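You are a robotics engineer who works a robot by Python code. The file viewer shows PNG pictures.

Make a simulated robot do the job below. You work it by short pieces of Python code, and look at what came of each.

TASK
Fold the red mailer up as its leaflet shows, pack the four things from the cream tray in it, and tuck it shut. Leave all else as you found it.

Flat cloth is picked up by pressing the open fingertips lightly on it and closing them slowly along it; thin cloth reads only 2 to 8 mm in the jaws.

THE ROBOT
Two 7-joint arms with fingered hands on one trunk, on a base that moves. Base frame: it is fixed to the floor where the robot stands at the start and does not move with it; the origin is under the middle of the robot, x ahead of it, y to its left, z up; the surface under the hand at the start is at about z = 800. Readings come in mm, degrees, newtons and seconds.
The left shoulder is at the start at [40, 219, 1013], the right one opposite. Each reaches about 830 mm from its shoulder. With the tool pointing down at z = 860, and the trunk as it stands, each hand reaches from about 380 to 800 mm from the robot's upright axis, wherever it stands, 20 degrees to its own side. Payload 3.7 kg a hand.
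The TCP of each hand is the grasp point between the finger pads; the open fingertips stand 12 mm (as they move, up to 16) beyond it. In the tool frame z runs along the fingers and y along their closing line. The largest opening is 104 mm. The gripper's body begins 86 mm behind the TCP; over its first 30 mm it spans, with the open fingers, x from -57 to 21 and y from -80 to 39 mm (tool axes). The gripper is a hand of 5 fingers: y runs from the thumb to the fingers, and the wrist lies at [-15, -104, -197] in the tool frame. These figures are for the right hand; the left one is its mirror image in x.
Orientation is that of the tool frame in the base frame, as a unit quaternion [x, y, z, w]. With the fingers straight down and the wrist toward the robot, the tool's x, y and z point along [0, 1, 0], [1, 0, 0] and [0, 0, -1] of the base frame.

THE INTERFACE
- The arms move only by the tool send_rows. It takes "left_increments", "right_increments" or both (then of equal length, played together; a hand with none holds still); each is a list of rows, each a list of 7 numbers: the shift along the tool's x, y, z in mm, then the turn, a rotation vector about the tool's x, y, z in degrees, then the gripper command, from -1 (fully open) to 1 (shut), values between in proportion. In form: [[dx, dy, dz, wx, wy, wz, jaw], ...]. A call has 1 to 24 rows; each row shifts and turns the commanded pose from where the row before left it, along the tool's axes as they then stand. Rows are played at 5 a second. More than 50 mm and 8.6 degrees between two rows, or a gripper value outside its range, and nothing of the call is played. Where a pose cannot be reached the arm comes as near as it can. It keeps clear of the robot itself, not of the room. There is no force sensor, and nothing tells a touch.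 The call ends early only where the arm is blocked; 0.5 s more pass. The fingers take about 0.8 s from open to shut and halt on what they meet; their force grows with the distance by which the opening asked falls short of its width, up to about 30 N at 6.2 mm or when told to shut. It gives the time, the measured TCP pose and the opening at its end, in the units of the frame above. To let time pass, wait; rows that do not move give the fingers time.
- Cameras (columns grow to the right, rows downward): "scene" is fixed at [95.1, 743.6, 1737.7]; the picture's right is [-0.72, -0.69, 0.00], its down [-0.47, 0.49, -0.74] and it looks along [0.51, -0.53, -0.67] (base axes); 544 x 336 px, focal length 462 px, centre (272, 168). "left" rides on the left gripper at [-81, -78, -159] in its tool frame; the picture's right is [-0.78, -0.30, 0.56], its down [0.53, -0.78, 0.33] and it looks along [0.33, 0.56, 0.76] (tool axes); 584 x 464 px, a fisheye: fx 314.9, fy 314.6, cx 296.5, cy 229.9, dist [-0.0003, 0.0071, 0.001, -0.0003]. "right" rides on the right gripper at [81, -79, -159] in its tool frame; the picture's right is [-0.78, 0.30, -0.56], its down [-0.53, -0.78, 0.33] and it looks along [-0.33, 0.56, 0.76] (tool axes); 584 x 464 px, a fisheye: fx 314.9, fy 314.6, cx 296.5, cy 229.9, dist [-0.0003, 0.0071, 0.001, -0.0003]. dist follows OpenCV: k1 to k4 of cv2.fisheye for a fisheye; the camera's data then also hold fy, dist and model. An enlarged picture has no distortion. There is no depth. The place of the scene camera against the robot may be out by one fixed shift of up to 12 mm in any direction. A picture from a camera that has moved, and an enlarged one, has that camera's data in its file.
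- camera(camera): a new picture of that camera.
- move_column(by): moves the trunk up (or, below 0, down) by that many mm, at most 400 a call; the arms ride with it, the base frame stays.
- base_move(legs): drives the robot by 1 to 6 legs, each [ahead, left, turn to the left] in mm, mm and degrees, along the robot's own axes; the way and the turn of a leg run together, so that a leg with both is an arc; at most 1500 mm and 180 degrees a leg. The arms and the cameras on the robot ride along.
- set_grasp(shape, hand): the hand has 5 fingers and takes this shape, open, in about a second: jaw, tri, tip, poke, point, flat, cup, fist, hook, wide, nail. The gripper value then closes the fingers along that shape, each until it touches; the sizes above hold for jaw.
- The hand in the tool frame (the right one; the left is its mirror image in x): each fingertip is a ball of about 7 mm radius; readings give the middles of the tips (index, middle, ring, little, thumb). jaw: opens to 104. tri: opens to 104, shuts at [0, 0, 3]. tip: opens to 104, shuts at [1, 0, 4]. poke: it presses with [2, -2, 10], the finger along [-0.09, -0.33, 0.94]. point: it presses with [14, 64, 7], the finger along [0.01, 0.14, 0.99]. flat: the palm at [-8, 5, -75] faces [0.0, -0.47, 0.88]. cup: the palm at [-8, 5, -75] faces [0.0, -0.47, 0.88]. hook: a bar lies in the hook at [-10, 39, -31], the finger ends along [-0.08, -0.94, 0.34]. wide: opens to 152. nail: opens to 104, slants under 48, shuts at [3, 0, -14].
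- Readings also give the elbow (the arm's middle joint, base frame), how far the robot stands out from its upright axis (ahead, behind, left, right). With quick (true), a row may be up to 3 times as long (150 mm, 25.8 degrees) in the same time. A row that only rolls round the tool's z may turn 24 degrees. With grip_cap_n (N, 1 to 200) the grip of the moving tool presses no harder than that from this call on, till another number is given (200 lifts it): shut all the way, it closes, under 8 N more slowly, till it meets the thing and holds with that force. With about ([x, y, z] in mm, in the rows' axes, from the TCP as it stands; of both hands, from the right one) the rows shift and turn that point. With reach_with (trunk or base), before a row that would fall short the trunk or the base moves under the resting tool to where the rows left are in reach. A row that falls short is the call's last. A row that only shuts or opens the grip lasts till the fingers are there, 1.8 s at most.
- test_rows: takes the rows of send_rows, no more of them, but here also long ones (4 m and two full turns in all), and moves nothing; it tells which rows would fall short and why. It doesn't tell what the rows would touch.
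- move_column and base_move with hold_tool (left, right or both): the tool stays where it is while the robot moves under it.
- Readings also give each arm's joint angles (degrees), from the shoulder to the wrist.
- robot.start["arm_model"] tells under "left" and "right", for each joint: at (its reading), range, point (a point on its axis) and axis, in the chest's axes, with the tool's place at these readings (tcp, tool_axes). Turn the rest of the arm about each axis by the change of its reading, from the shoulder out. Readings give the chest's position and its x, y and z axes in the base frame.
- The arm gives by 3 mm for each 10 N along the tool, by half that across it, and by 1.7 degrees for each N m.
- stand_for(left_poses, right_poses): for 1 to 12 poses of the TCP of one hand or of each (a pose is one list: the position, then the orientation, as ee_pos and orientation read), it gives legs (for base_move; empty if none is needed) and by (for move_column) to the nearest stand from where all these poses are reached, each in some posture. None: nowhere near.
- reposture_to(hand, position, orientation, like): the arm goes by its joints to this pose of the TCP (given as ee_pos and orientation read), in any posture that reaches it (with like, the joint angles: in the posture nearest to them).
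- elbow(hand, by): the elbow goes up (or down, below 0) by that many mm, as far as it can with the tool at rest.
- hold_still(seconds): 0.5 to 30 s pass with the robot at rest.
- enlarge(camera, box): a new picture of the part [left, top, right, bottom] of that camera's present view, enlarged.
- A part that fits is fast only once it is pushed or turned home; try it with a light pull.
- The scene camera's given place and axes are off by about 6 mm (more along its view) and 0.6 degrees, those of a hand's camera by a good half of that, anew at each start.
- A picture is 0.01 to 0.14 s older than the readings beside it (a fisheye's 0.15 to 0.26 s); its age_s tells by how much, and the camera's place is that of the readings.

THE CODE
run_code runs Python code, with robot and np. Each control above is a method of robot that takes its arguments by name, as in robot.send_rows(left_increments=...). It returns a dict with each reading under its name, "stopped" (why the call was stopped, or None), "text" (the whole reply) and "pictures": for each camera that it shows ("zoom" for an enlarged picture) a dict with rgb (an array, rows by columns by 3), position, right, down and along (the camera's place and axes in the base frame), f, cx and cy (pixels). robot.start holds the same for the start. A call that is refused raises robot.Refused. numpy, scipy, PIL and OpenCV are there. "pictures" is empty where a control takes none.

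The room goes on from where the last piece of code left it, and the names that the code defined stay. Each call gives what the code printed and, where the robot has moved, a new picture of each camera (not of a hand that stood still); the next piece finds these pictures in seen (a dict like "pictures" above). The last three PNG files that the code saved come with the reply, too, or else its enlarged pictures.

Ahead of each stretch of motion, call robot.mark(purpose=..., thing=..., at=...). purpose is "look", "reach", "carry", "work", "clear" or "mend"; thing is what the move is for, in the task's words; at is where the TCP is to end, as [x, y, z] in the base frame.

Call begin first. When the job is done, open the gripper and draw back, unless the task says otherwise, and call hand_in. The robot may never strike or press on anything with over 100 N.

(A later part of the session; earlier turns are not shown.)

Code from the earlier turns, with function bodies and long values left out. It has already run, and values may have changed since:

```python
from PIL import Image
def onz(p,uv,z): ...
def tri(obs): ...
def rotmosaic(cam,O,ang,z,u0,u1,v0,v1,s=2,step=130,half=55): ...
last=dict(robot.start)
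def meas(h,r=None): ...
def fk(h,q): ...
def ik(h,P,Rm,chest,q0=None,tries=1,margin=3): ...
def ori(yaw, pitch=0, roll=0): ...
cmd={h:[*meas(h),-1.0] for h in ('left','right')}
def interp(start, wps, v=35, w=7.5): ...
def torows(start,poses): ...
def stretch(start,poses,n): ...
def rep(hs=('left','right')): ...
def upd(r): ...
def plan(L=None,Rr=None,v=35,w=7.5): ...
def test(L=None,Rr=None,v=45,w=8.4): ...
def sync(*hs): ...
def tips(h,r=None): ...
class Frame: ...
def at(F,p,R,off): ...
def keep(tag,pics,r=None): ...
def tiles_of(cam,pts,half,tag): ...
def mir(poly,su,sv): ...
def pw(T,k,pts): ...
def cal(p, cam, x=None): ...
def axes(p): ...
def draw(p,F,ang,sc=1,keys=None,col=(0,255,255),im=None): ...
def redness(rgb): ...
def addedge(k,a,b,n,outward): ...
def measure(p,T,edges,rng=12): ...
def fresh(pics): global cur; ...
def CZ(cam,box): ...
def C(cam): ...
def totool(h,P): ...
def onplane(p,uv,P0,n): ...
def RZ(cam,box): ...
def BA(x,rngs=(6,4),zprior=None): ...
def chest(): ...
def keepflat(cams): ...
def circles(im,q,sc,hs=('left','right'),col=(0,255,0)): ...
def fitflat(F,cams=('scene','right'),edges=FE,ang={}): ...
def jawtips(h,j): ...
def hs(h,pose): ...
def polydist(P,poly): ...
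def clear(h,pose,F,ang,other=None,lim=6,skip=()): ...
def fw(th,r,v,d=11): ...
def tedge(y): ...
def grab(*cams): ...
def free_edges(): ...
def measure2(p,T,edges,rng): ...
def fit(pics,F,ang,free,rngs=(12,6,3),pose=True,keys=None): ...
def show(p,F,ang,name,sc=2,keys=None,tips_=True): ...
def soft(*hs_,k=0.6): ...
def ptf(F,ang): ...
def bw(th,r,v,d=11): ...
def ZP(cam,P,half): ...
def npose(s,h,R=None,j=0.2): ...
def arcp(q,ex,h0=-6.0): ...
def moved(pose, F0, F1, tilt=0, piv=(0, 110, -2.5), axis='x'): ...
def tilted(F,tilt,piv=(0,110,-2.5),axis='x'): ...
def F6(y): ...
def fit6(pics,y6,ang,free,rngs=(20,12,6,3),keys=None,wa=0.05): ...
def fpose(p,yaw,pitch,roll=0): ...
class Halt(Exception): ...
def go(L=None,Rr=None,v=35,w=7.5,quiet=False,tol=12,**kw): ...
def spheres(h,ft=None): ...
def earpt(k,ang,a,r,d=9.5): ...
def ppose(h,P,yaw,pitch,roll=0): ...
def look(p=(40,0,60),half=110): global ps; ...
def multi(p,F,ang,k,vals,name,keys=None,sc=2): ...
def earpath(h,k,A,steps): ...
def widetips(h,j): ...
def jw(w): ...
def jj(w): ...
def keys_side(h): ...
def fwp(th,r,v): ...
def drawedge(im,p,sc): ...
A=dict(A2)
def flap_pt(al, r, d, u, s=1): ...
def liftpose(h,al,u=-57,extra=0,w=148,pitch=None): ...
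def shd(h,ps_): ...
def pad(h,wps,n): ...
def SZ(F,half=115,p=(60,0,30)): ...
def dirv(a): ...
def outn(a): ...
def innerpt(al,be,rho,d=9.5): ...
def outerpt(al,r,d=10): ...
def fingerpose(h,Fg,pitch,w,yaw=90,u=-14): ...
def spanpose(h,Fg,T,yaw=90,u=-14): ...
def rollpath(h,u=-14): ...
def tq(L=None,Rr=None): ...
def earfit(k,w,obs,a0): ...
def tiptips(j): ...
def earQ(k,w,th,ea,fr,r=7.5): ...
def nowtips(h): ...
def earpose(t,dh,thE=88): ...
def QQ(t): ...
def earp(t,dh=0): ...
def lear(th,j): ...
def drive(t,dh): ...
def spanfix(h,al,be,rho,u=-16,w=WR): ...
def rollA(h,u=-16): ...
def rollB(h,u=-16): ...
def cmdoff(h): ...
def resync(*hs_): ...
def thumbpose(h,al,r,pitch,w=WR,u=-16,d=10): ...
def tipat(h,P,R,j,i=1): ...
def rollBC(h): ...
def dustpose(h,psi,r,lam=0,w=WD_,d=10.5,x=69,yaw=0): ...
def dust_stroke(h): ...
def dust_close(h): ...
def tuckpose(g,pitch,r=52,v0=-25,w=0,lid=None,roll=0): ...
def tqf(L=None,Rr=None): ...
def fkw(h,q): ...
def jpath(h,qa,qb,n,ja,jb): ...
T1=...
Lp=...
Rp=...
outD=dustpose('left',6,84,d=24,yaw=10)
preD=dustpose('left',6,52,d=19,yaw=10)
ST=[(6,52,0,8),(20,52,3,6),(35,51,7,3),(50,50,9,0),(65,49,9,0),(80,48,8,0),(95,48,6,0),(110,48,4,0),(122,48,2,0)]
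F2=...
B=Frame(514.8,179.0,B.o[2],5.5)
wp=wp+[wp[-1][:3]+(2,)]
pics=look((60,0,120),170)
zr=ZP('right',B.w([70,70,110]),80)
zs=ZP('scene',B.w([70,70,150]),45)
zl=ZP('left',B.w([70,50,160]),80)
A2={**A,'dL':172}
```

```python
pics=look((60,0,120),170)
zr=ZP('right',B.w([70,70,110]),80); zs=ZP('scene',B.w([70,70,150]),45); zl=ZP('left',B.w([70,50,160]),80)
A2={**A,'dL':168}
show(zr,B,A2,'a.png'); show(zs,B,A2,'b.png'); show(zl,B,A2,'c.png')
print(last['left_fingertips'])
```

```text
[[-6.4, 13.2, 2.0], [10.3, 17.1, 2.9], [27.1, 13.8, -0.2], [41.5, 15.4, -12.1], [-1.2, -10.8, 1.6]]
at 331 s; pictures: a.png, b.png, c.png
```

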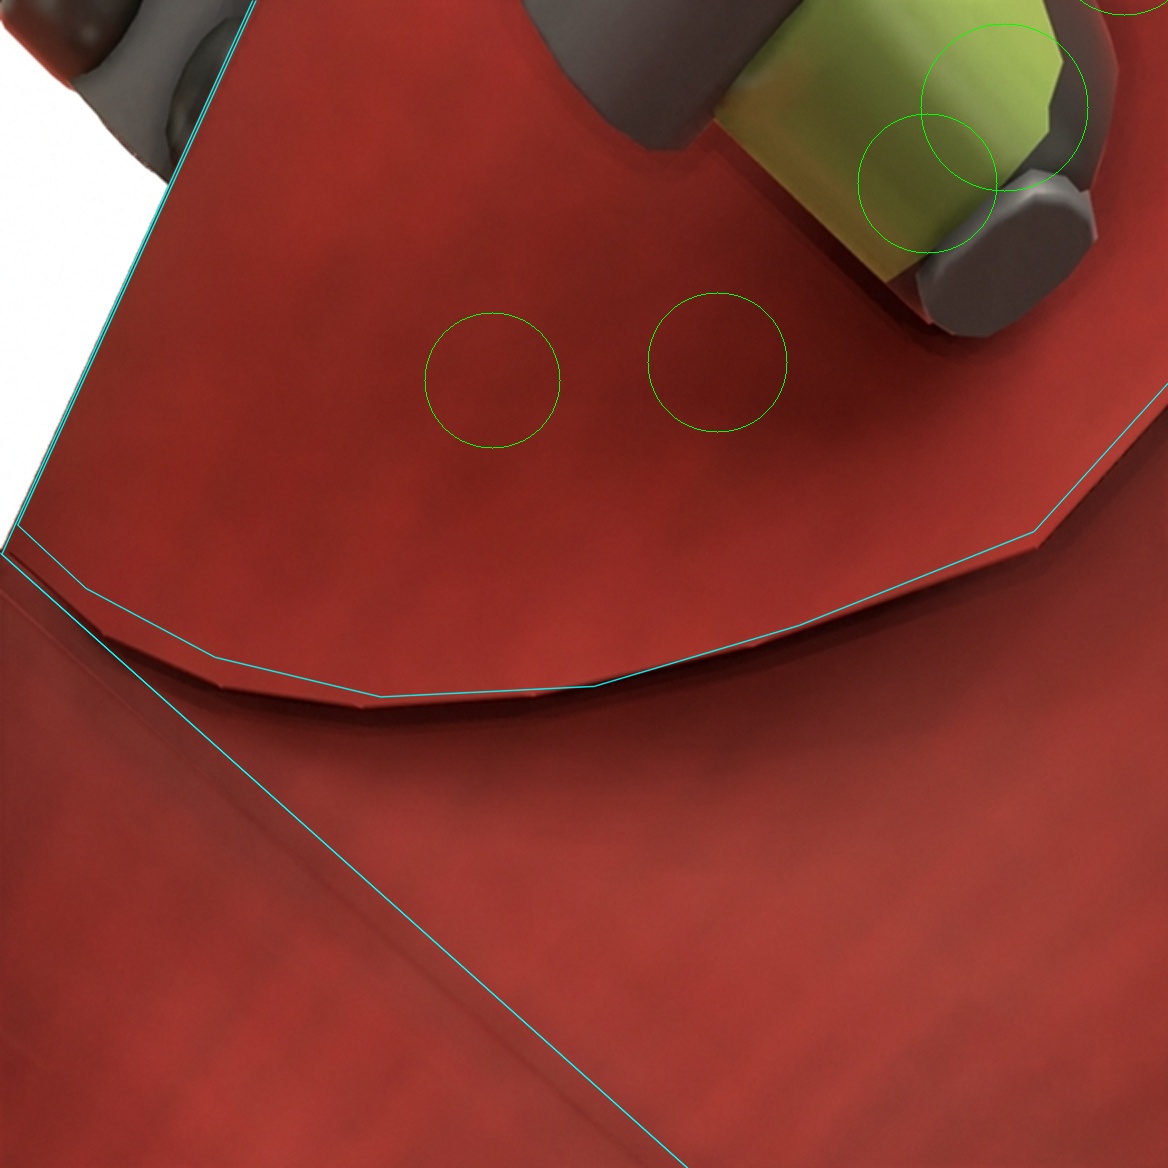

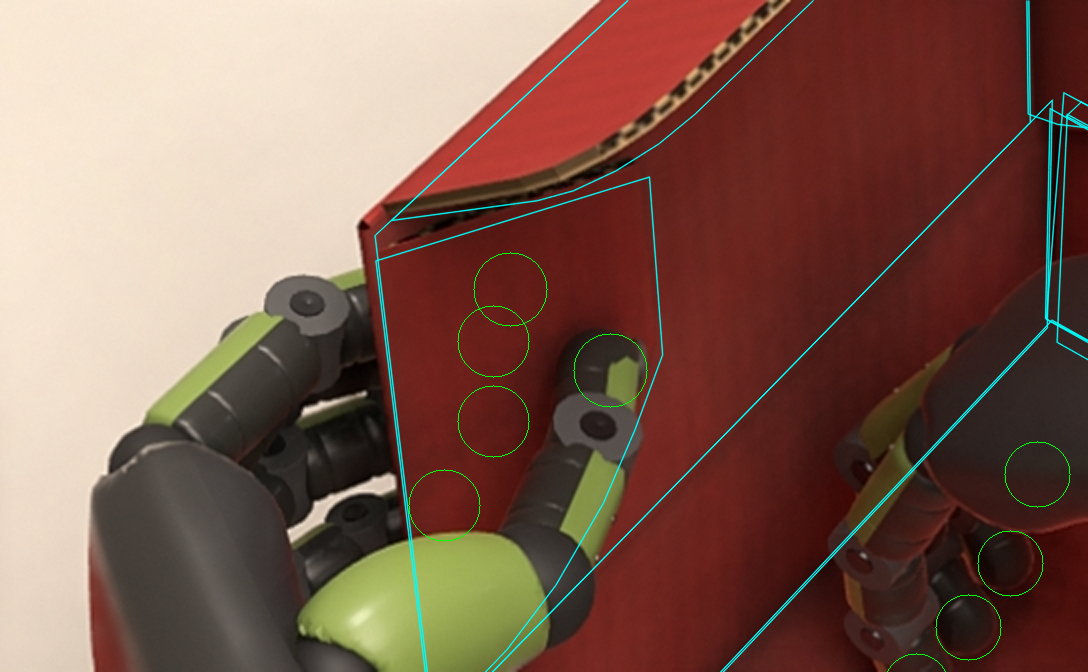

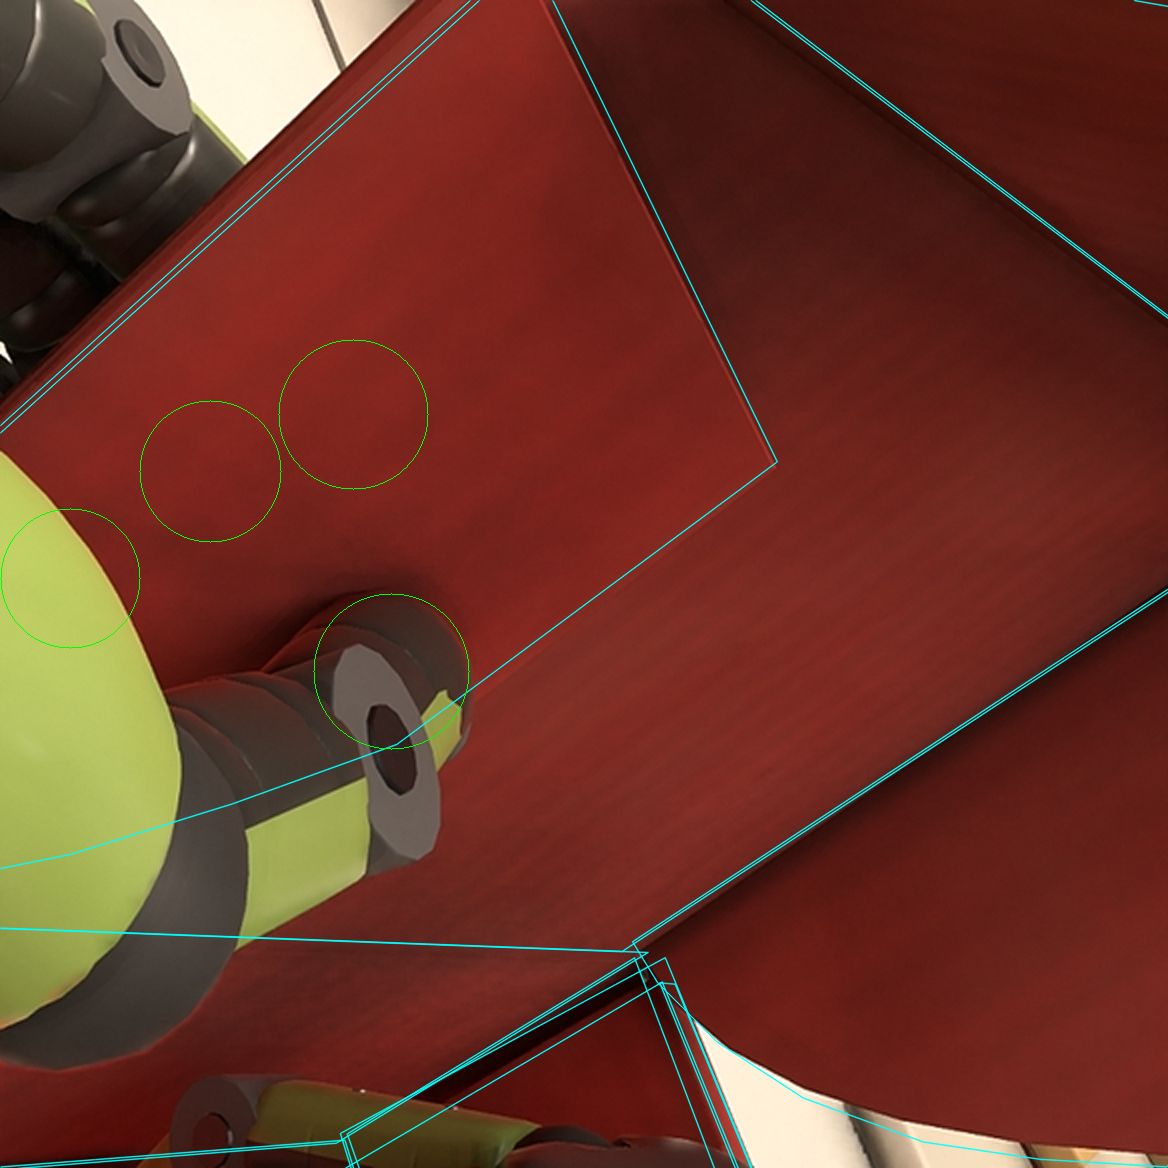

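```python
rel=[dustpose('left',140,45,w=40)+(2,),dustpose('left',100,48,w=47)+(2,),dustpose('left',75,52,w=52,d=16)+(1,),(B.w([70,178,140]),B.ori(-6,0,-80),jw(60),2)]
for q in rel: print(np.round(B.b(q[0]),1))
print(tq(L=rel))
robot.mark(purpose='clear',thing='left dust flap of the red mailer',at=list(map(float,rel[-1][0])))
r=go(L=rel)
pics=look((60,0,120),170)
A.update(dL=90)
zr=ZP('right',B.w([50,100,90]),60); zs=ZP('scene',B.w([50,0,130]),70); zl=ZP('left',B.w([50,100,130]),100)
F2,A2=fit(pics+[zr,zs,zl],B,A,['lid','tuck','dR','dL','B','F'],keys=['floor','B','lid','tuck','dL','dR','oR','F','oL'],rngs=(8,4,2))
show(zr,F2,A2,'a.png'); show(zs,F2,A2,'b.png'); show(zl,F2,A2,'c.png')
```

```text
[ 68.1  74.2 141.9]
[ 59.3 103.7 142.8]
[ 64.7 130.6 142.5]
[ 70. 178. 140.]
('every row is in reach', 7)
left tcp [569.2 362.7 946.5] err [ 1.8 -0.2  3.4] rot [ 0.3 -0.   0.3] w 57.9 q [  82   58 -108   80   21   37  142] elb [ 209  623 1093]
pose [518.7 179.3   5.3] {'lid': (-2.1, 84), 'tuck': (54.0, 50), 'dR': (86.7, 28), 'dL': (88.8, 47), 'B': (90.7, 3), 'F': (81.2, 9)} n 275 med 0.25
at 333 s; pictures: scene, left, a.png, b.png, c.png
```

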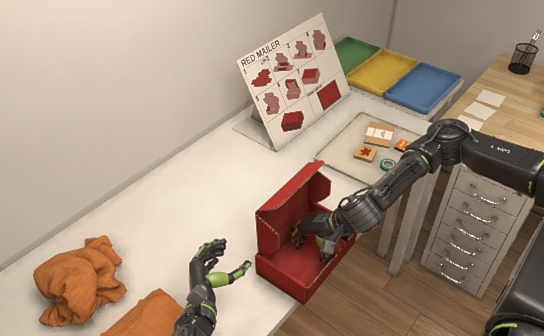

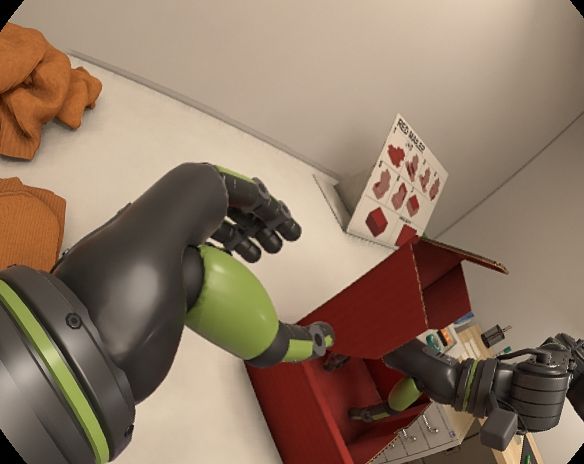

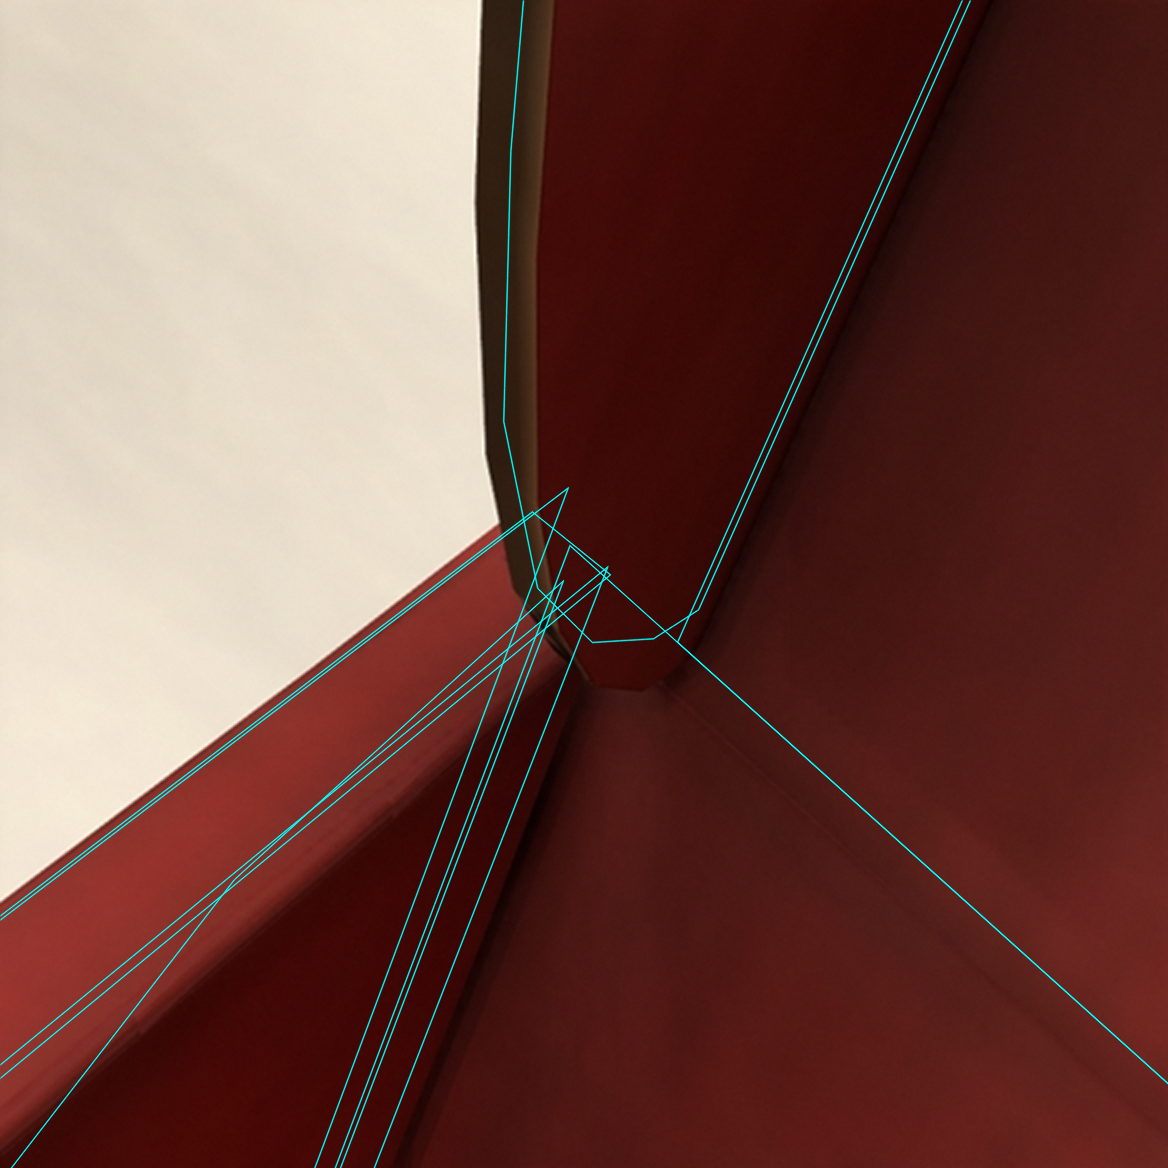

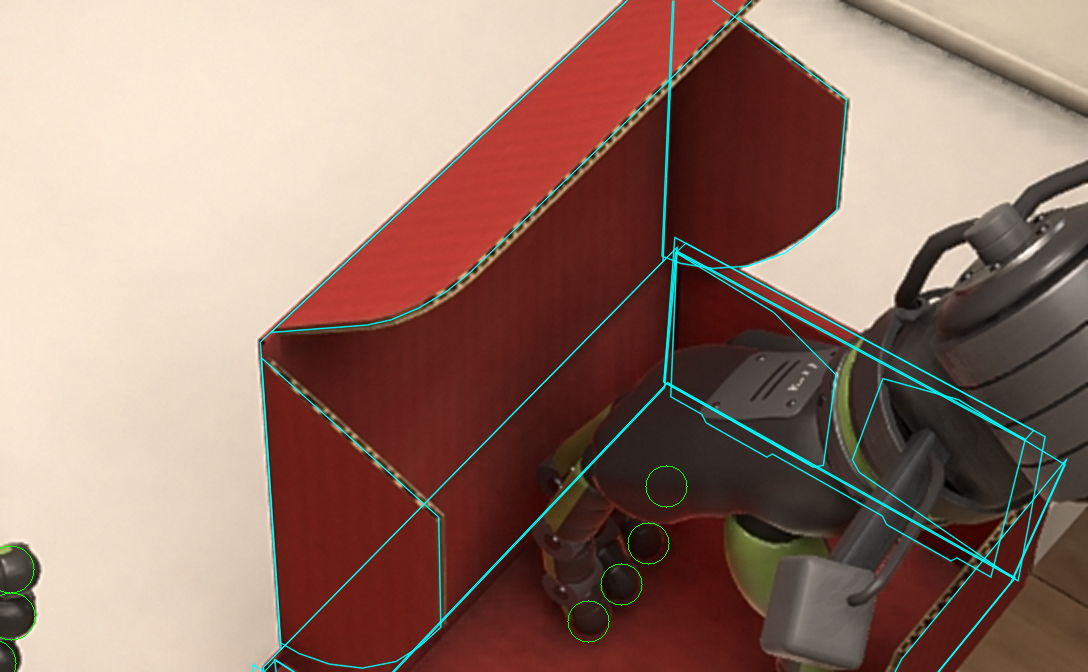

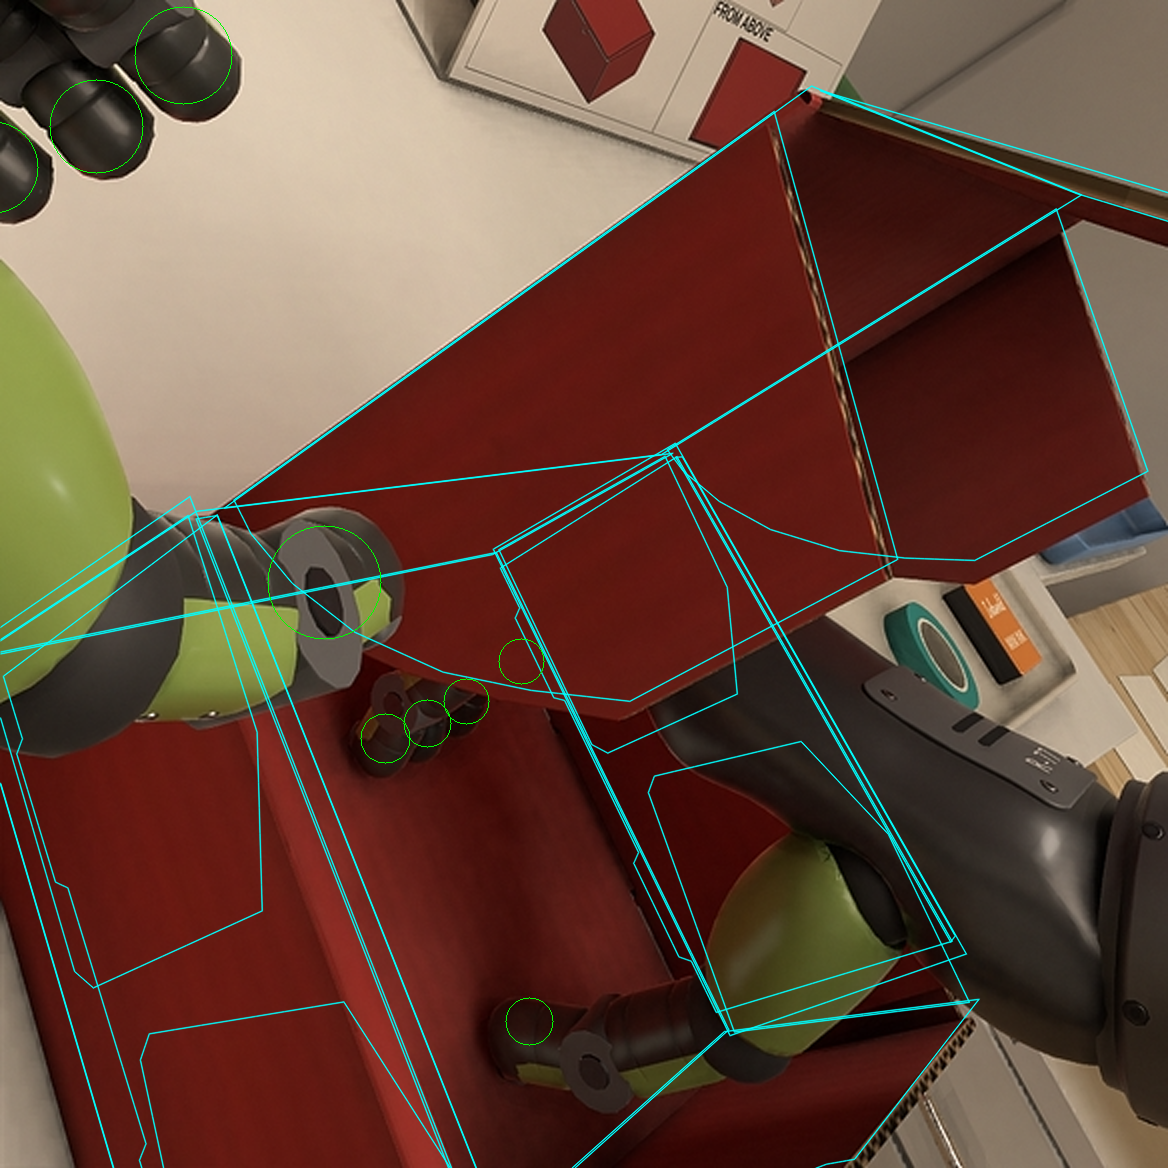

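```python
pts={'sa':[(217,269),(440,177),(483,898)],'sb':[(456,338),(442,481),(615,711)],'sc':[(381,495),(253,468),(668,771)],'sd':[(133,422),(259,148),(526,970)],
'sc0':[(374,524),(217,452),(707,812)],
'e1':[(271,234),(493,219),None],'e2':[(615,303),(530,638),(671,606)],'e3':[(683,29),(825,583),(565,569)],'e4':[None,(776,203),(415,793)],'e20':[(609,327),(501,628),(697,632)],
'k1':[(683,298),(558,729),(691,540)],'k2':[(868,375),(541,999),(804,394)],'k3':[(948,272),(680,1040),(779,348)],'k4':[(770,198),(691,773),(670,484)],'k20':[(858,409),(496,977),(840,441)],
't':[(603,535),(270,760),(793,592)]}
X={}
for k,v in pts.items():
    ob=[(p,np.array(q)/2) for p,q in zip(T1,v) if q is not None]
    X[k],e=tri(ob); ob2=[(p,np.array(q)/2) for p,q in zip(T1[1:],v[1:]) if q is not None]
    print(k,np.round(X[k],1),np.round(e,1), np.round(tri(ob2)[0],1) if len(ob2)==2 else '')
for nm,ks in dict(stamp=['sd','sc','sb','sa'],env=['e1','e2','e3','e4'],ink=['k1','k2','k3','k4']).items():
    z=np.mean([X[k][2] for k in ks]); Q=np.array([onz(T1[1],np.array(pts[k][1])/2,z) for k in ks])
    ax=(Q[0]-Q[1]+Q[3]-Q[2])/2; ay=(Q[0]-Q[3]+Q[1]-Q[2])/2
    print(nm,np.round(Q.mean(0),1),'size',np.round([np.linalg.norm(ax),np.linalg.norm(ay)],1),'yaw',np.round([np.degrees(np.arctan2(ax[1],ax[0])),np.degrees(np.arctan2(ay[1],ay[0]))-90],1))
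print(np.linalg.norm(onz(T1[0],np.array([490,545])/2,X['t'][2])-onz(T1[0],np.array([714,545])/2,X['t'][2])))
```

```text
sa [ 670.1 -260.5  810.1] [0.9 2.4 2.1] [ 669.4 -258.9  810.5]
sb [ 614.3 -275.5  811.7] [1.2 2.  2. ] [ 613.6 -274.1  811.8]
sc [ 596.6 -219.2  811.9] [0.6 1.6 1.6] [ 596.3 -218.5  811.9]
sd [ 652.3 -203.5  810.4] [0.6 2.3 2.4] [ 652.  -203.   810.4]
sc0 [ 598.1 -221.3  799.9] [1.4 2.  1.6] [ 597.5 -219.5  800.1]
e1 [ 673.6 -288.8  801.4] [1.2 1.2] 
e2 [ 597.4 -317.1  806.1] [1.3 2.2 2.2] [ 596.7 -315.4  806.3]
e3 [ 642.6 -419.7  804.4] [1.7 2.2 2.9] [ 641.6 -418.5  804.3]
e4 [ 714.6 -386.   804.5] [3. 3.] [ 714.6 -386.   804.5]
e20 [ 597.6 -317.6  798. ] [1.7 2.3 2.3] [ 596.8 -315.6  798.2]
k1 [ 584.  -324.4  810.5] [1.7 2.  2.7] [ 583.2 -323.6  810.2]
k2 [ 538.6 -328.9  811.4] [1.3 2.  2.4] [ 538.1 -328.2  811.2]
k3 [ 544.4 -374.6  810.6] [1.5 1.7 2.4] [ 543.8 -374.4  810.1]
k4 [ 589.7 -370.5  810.1] [1.3 2.5 2.8] [ 589.  -369.   810.2]
k20 [ 539.4 -330.3  799.1] [1.8 2.  2.1] [ 538.7 -328.7  799. ]
t [ 552.7 -241.3  811.1] [1.6 1.8 2. ] [ 552.1 -240.1  810.9]
stamp [ 634.5 -237.5  811. ] size [58.4 58.3] yaw [17.2 17.4]
env [ 658.  -350.6  804.1] size [ 80.4 110. ] yaw [24.1 24.1]
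ink [ 565.5 -347.2  810.6] size [45.6 45.3] yaw [7.4 7.4]
49.3653148503378
at 333 s; pictures: none, as the robot has not moved
```

```python
Xc,e=tri([(T1[0],np.array([1085,170])/2),(T1[1],np.array([832,1158])/2),(T1[2],np.array([800,260])/2)]); print('front right corner',np.round(Xc,1),e)
for z in (807,811):
    print(z,'front',[np.round(onz(T1[1],np.array(q)/2,z)[:2]) for q in [(0,932),(400,1045),(760,1155)]],'right',[np.round(onz(T1[1],np.array(q)/2,z)[:2]) for q in [(850,200),(835,1000)]])
    print('  left cam front',[np.round(onz(T1[2],np.array(q)/2,z)[:2]) for q in [(815,285),(990,615)]],'back',[np.round(onz(T1[2],np.array(q)/2,z)[:2]) for q in [(322,865),(312,1160)]],'left',[np.round(onz(T1[2],np.array(q)/2,z)[:2]) for q in [(975,680),(560,1150)]])
    print('  scene front',[np.round(onz(T1[0],np.array(q)/2,z)[:2]) for q in [(720,668),(1075,205)]])
```

```text
front right corner [ 538.7 -433.9  806.9] [4.575861483259064, 1.8429878507236443, 6.013215300610183]
807 front [array([ 509., -185.]), array([ 522., -293.]), array([ 534., -408.])] right [array([ 729., -410.]), array([ 567., -429.])]
  left cam front [array([ 529., -402.]), array([ 505., -162.])] back [array([ 759., -405.]), array([ 748., -236.])] left [array([ 513., -145.]), array([ 644., -129.])]
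  scene front [array([ 514., -228.]), array([ 539., -422.])]
811 front [array([ 509., -181.]), array([ 522., -288.]), array([ 534., -402.])] right [array([ 727., -404.]), array([ 567., -423.])]
  left cam front [array([ 526., -385.]), array([ 503., -151.])] back [array([ 750., -387.]), array([ 739., -223.])] left [array([ 510., -135.]), array([ 638., -119.])]
  scene front [array([ 512., -224.]), array([ 537., -417.])]
at 333 s; pictures: none, as the robot has not moved
```

```python
A.update(B=86,lid=1.5,tuck=54,dR=87,dL=88.5,F=85)
B=Frame(514.8,179.0,B.o[2],5.4)
c0=B.b(cmd['right'][0]); print(np.round(c0,1))
Bn=Frame(*B.w([40,0,0])[:2],B.o[2],B.yaw)
drag=[(B.w([c0[0]+6,c0[1],5]),None,None,1),(B.w([c0[0]+42,c0[1],5]),None,None,3)]
outp=[(Bn.w([-3,-15,30]),None,None,1),(Bn.w([-18,-18,92]),None,None,2),(Bn.w([-50,-50,108]),None,jw(66),2),(Bn.w([-52,-125,110]),None,jw(74),2),(Bn.w([-48,-181,108]),None,jw(82),2)]
print(tq(Rr=drag+outp))
for q in interp(cmd['right'],drag+outp)[4:]: print(np.round(Bn.b(q[0])),clear('right',q,Bn,A,cmd['left'],lim=10))
robot.mark(purpose='work',thing='red mailer (slide it fully onto the table)',at=list(map(float,drag[-1][0])))
r=go(Rr=drag,tol=14)
pics=look((60,0,120),170)
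F2,A2=fit(pics,Bn,A,['lid','tuck'],keys=['floor','B','lid','tuck','dL','dR','oR','F','oL'],rngs=(12,6,3))
show(pics[1],F2,A2,'b.png'); show(pics[0],F2,A2,'a.png')
```

```text
[ -5.4 -15.6   2.5]
('every row is in reach', 13)
[ -3. -15.  30.] 
[-10. -16.  61.] 
[-18. -18.  92.] 
[-34. -34. 100.] 
[-50. -50. 108.] 
[-51. -88. 109.] dR/middle16:1
[ -52. -125.  110.] 
[ -50. -153.  109.] 
[ -48. -181.  108.] 
right tcp [555.  171.1 814.5] err [2.3 4.2 6.4] rot [ 0.4 -0.1  0. ] w 57.9 q [ 77  17 -94  92  40 -74  82] elb [ 381 -138 1054]
pose [549.1 183.5   4.3] {'lid': (3.6, 34), 'tuck': (52.6, 25)} n 196 med 0.3
at 334 s; pictures: scene, right, b.png, a.png
```

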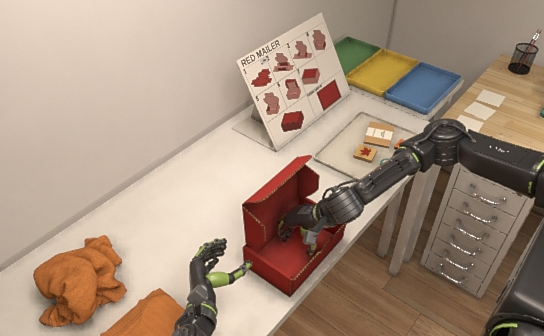

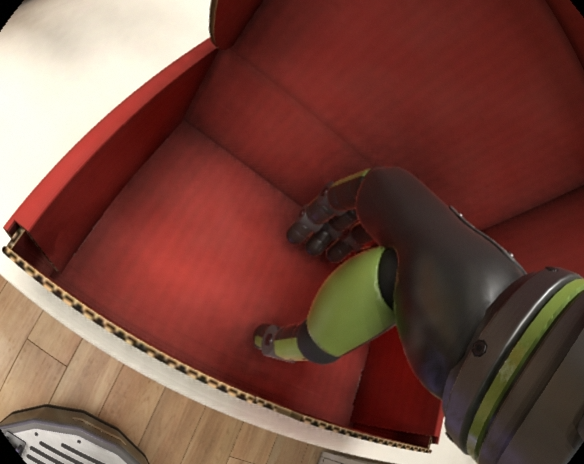

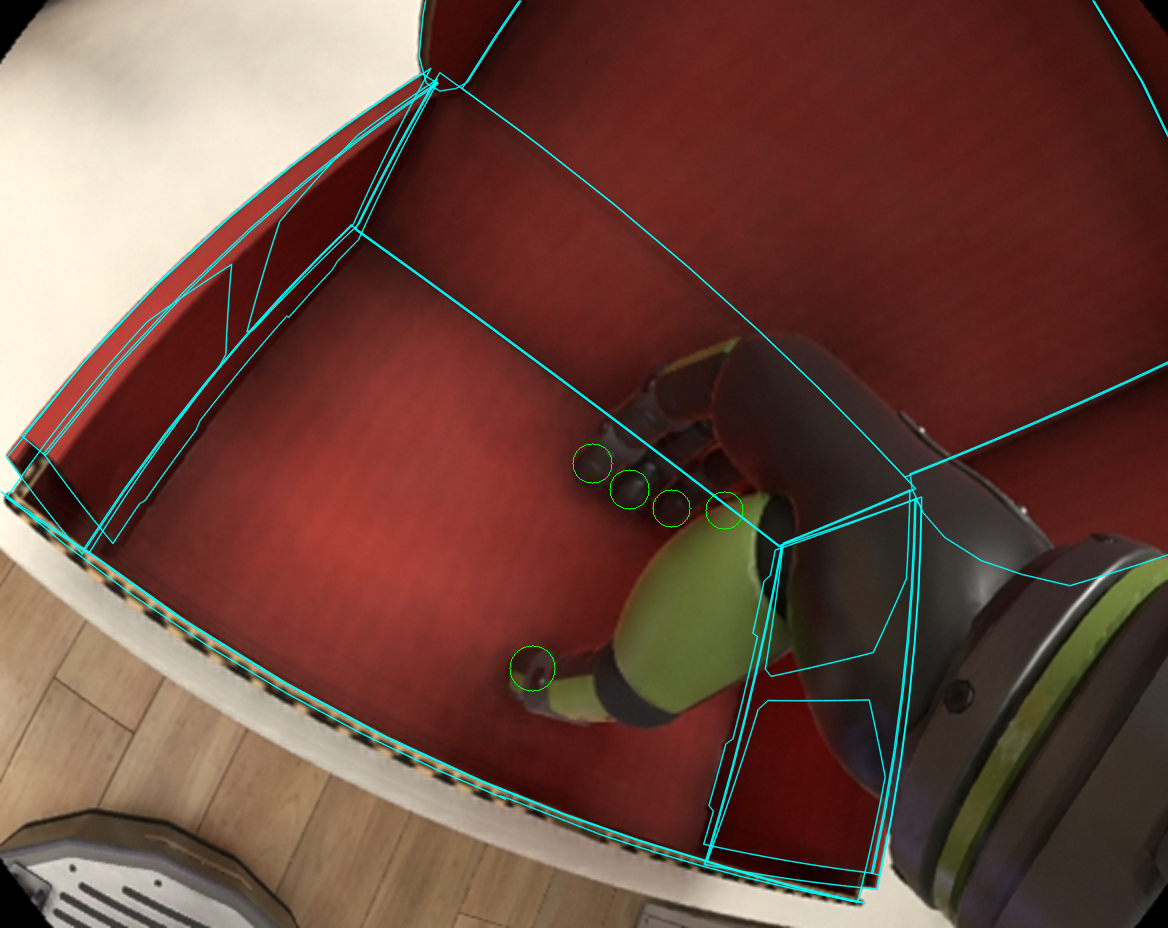

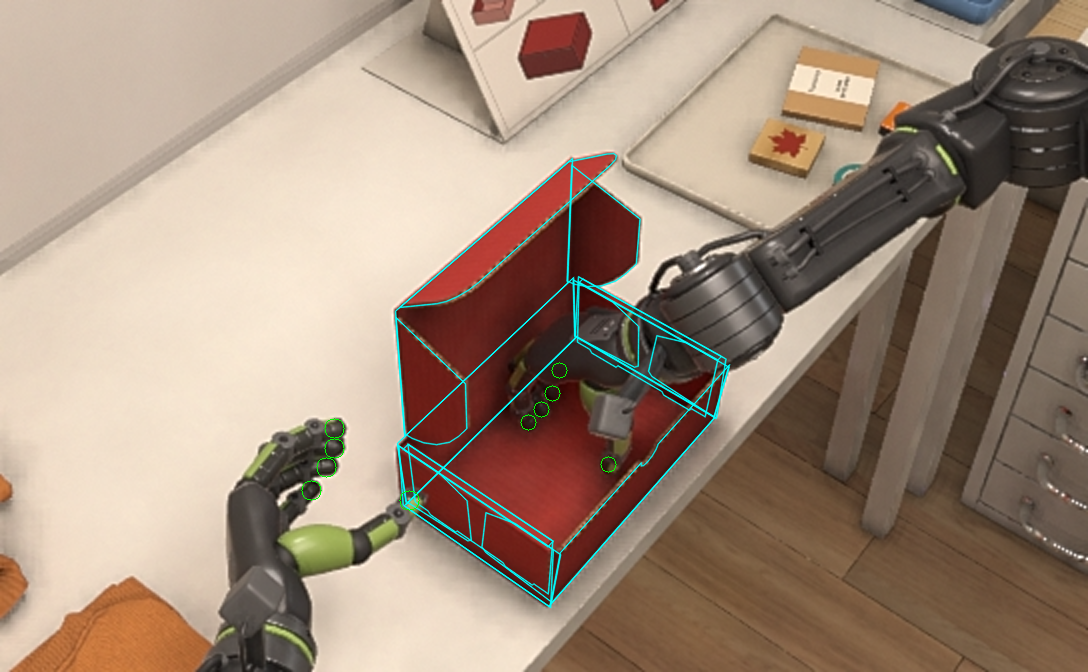

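```python
B=F2; A.update(lid=A2['lid'],tuck=A2['tuck'])
R0=B.ori(0,0,0)
outp=[(B.w([1,-14,30]),R0,None,1),(B.w([-18,-16,92]),R0,None,2),(B.w([-56,-40,108]),R0,jw(60),2),(B.w([-62,-120,110]),R0,jw(64),2),(B.w([-52,-182,108]),R0,jw(78),2)]
print(tq(Rr=outp))
for q in interp(cmd['right'],outp): print(np.round(B.b(q[0])),clear('right',q,B,A,cmd['left'],lim=10))
robot.mark(purpose='reach',thing='pack of envelopes in the cream tray',at=[656.,-346.,812.])
r=go(Rr=outp)
pics=look((40,0,100),170)
F2,A2=fit(pics,B,A,['lid','tuck','dR','dL','B','F'],keys=['floor','B','lid','tuck','dL','dR','oR','F','oL'],rngs=(8,4,2))
zr=ZP('right',B.w([55,-101,85]),35); print(np.round(F2.b(zr['position']),1))
Image.fromarray(zr['rgb']).resize((1168,1168),Image.BICUBIC).save('a.png'); show(pics[1],F2,A2,'b.png'); show(pics[0],F2,A2,'c.png')
```

```text
('every row is in reach', 9)
[  1. -14.  30.] B/middle16:8 lid/middle16:9
[ -9. -15.  61.] 
[-18. -16.  92.] 
[-37. -28. 100.] 
[-56. -40. 108.] 
[-59. -80. 109.] 
[ -62. -120.  110.] 
[ -57. -151.  109.] 
[ -52. -182.  108.] 
right tcp [510.7  -2.  906.1] err [-0.2 -0.1 -5. ] rot [0.3 0.2 0.2] w 78.1 q [ 84  51 -87 121  51 -78  73] elb [ 306 -303 1102]
pose [549.5 183.8   4.3] {'lid': (-1.3, 40), 'tuck': (54.1, 22), 'dR': (87.4, 13), 'dL': (68.8, 21), 'B': (89.3, 0), 'F': (85.1, 53)} n 260 med 0.18
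[-134.4 -105.4  264.3]
at 336 s; pictures: scene, right, a.png, b.png, c.png
```

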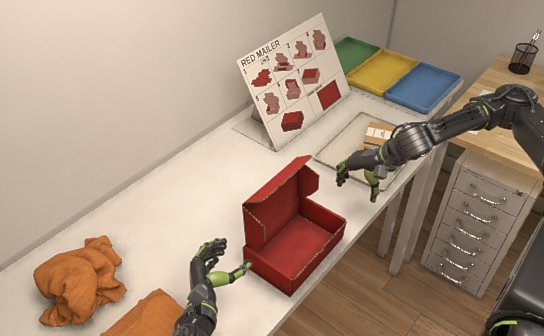

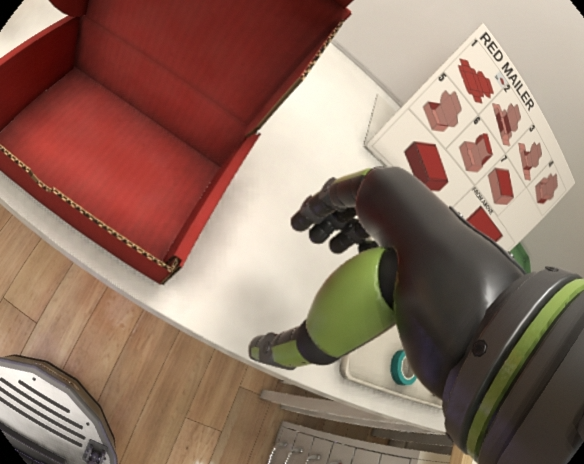

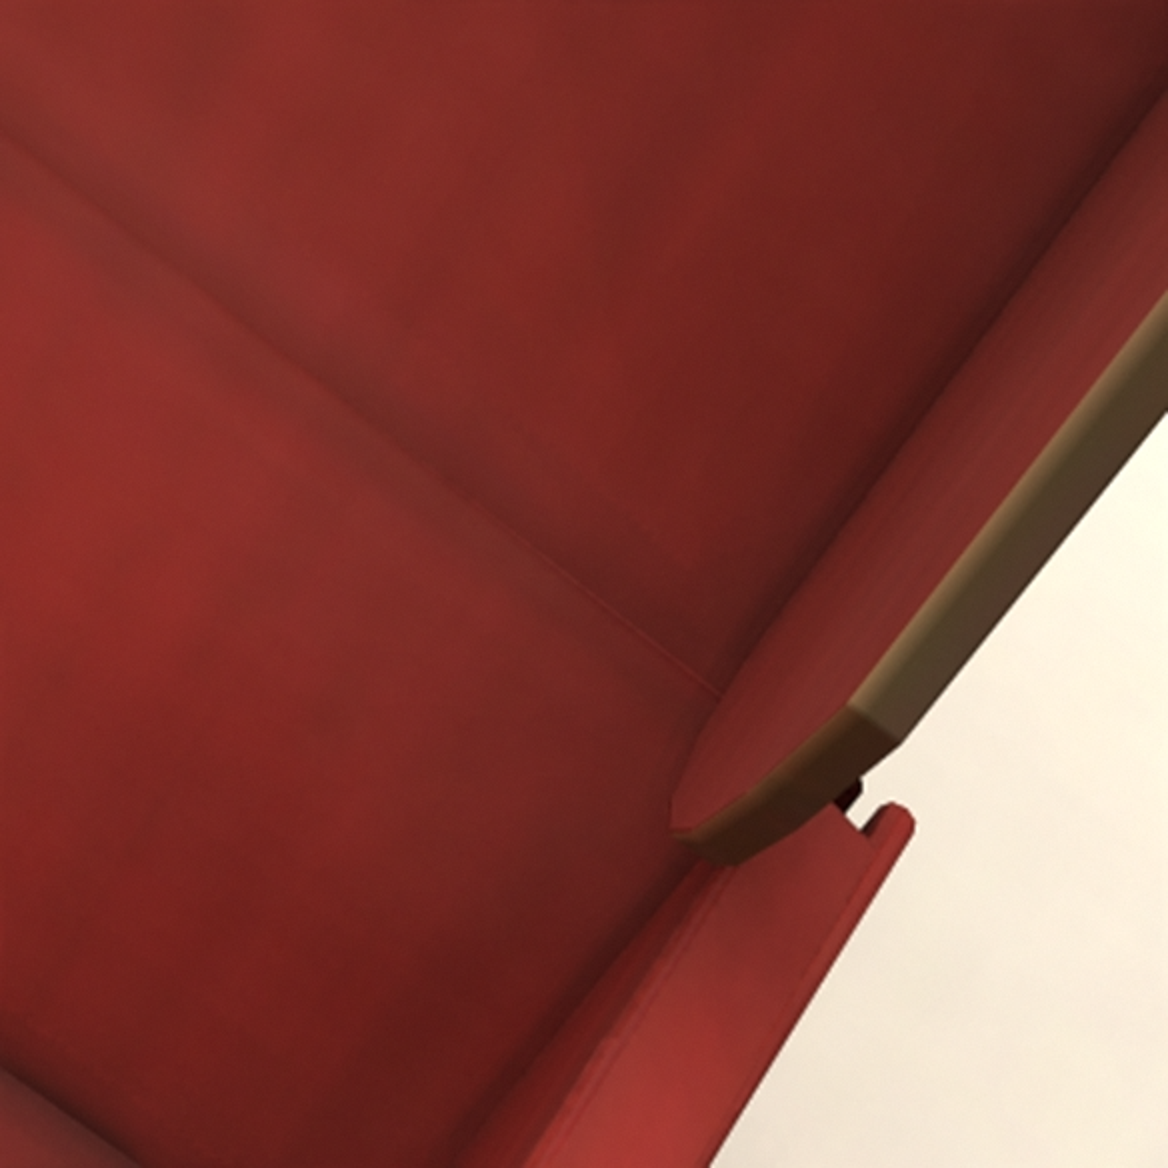

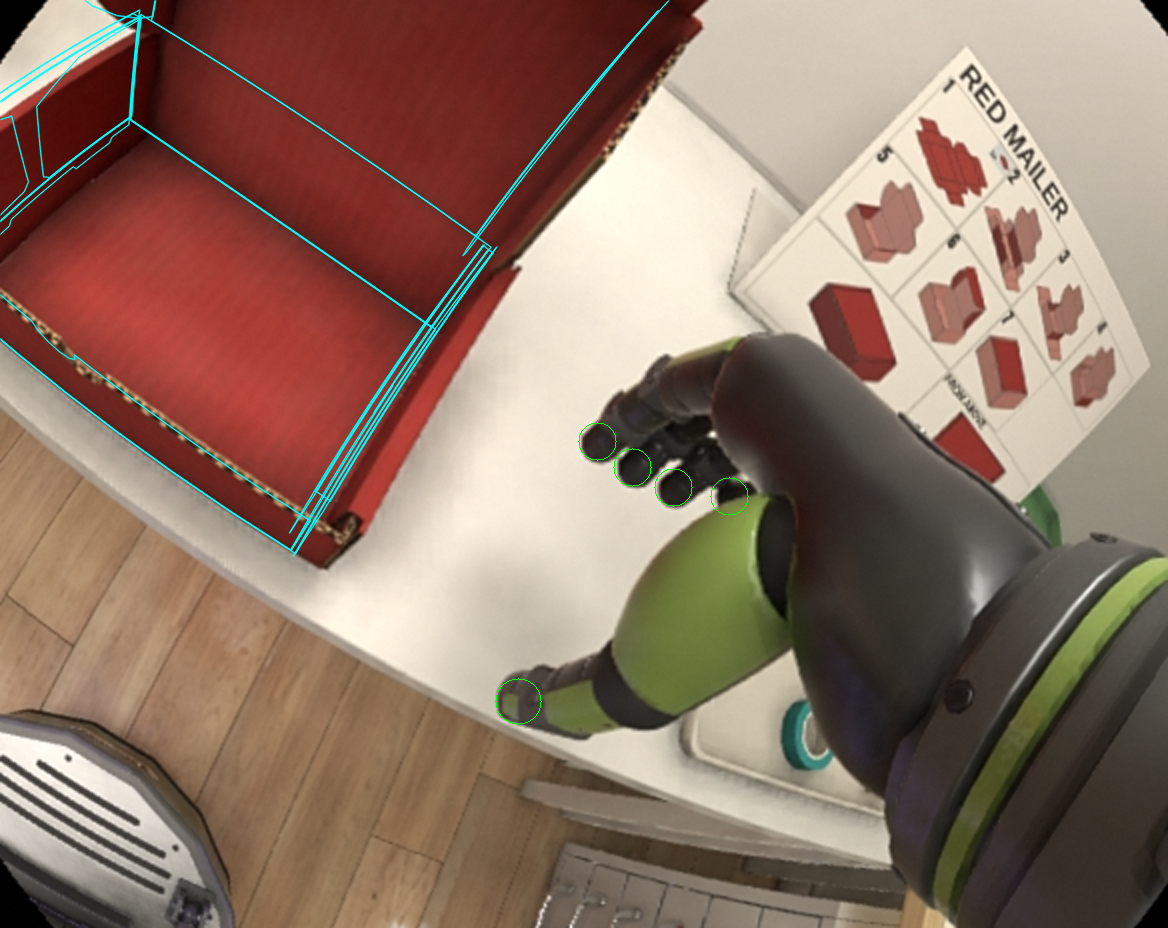

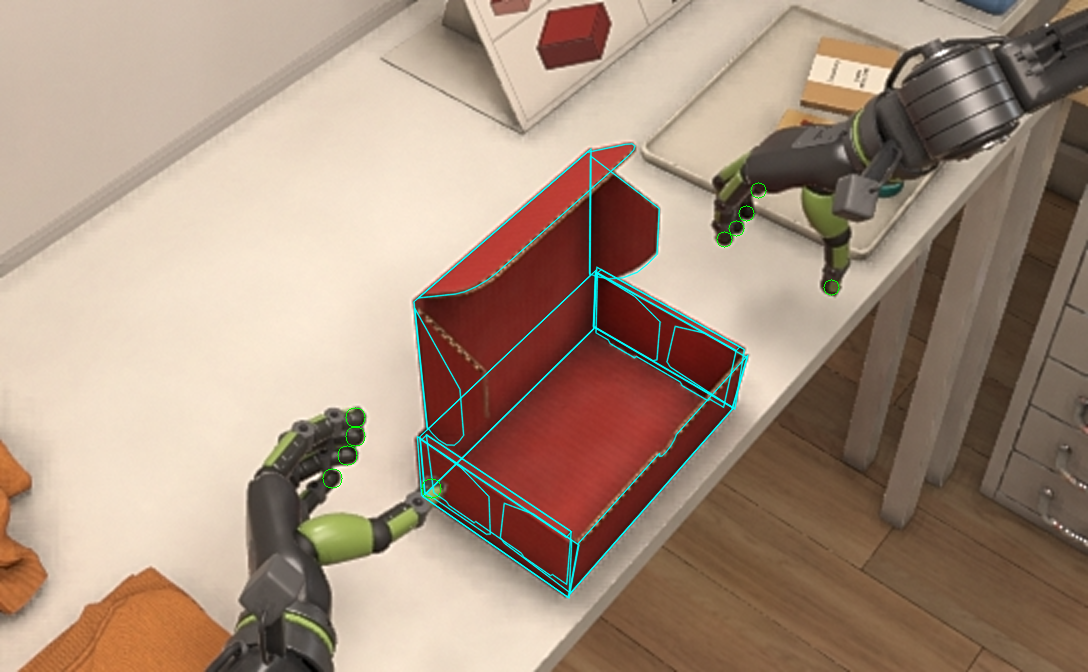

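```python
pics=look((40,0,100),170)
F2,A2=fit(pics,B,A,['lid','tuck','dR','B','F'],keys=['floor','B','lid','tuck','dL','dR','oR','F','oL'],rngs=(6,3,2))
zr=ZP('right',B.w([50,-101,85]),35); print(np.round(F2.b(zr['position']),1))
Image.fromarray(zr['rgb']).resize((1168,1168),Image.BICUBIC).save('a.png'); show(pics[1],F2,A2,'b.png')
print(cmdoff('right')[0], last['chest position'])
```

```text
pose [549.5 183.9   4.3] {'lid': (-1.5, 41), 'tuck': (54.0, 22), 'dR': (87.4, 13), 'B': (89.4, 0), 'F': (85.1, 52)} n 258 med 0.18
[-134.4 -105.5  264.3]
[ 0.2 -0.6 -1. ] [21.6, 129.4, 1125.6]
at 336 s; pictures: scene, a.png, b.png
```

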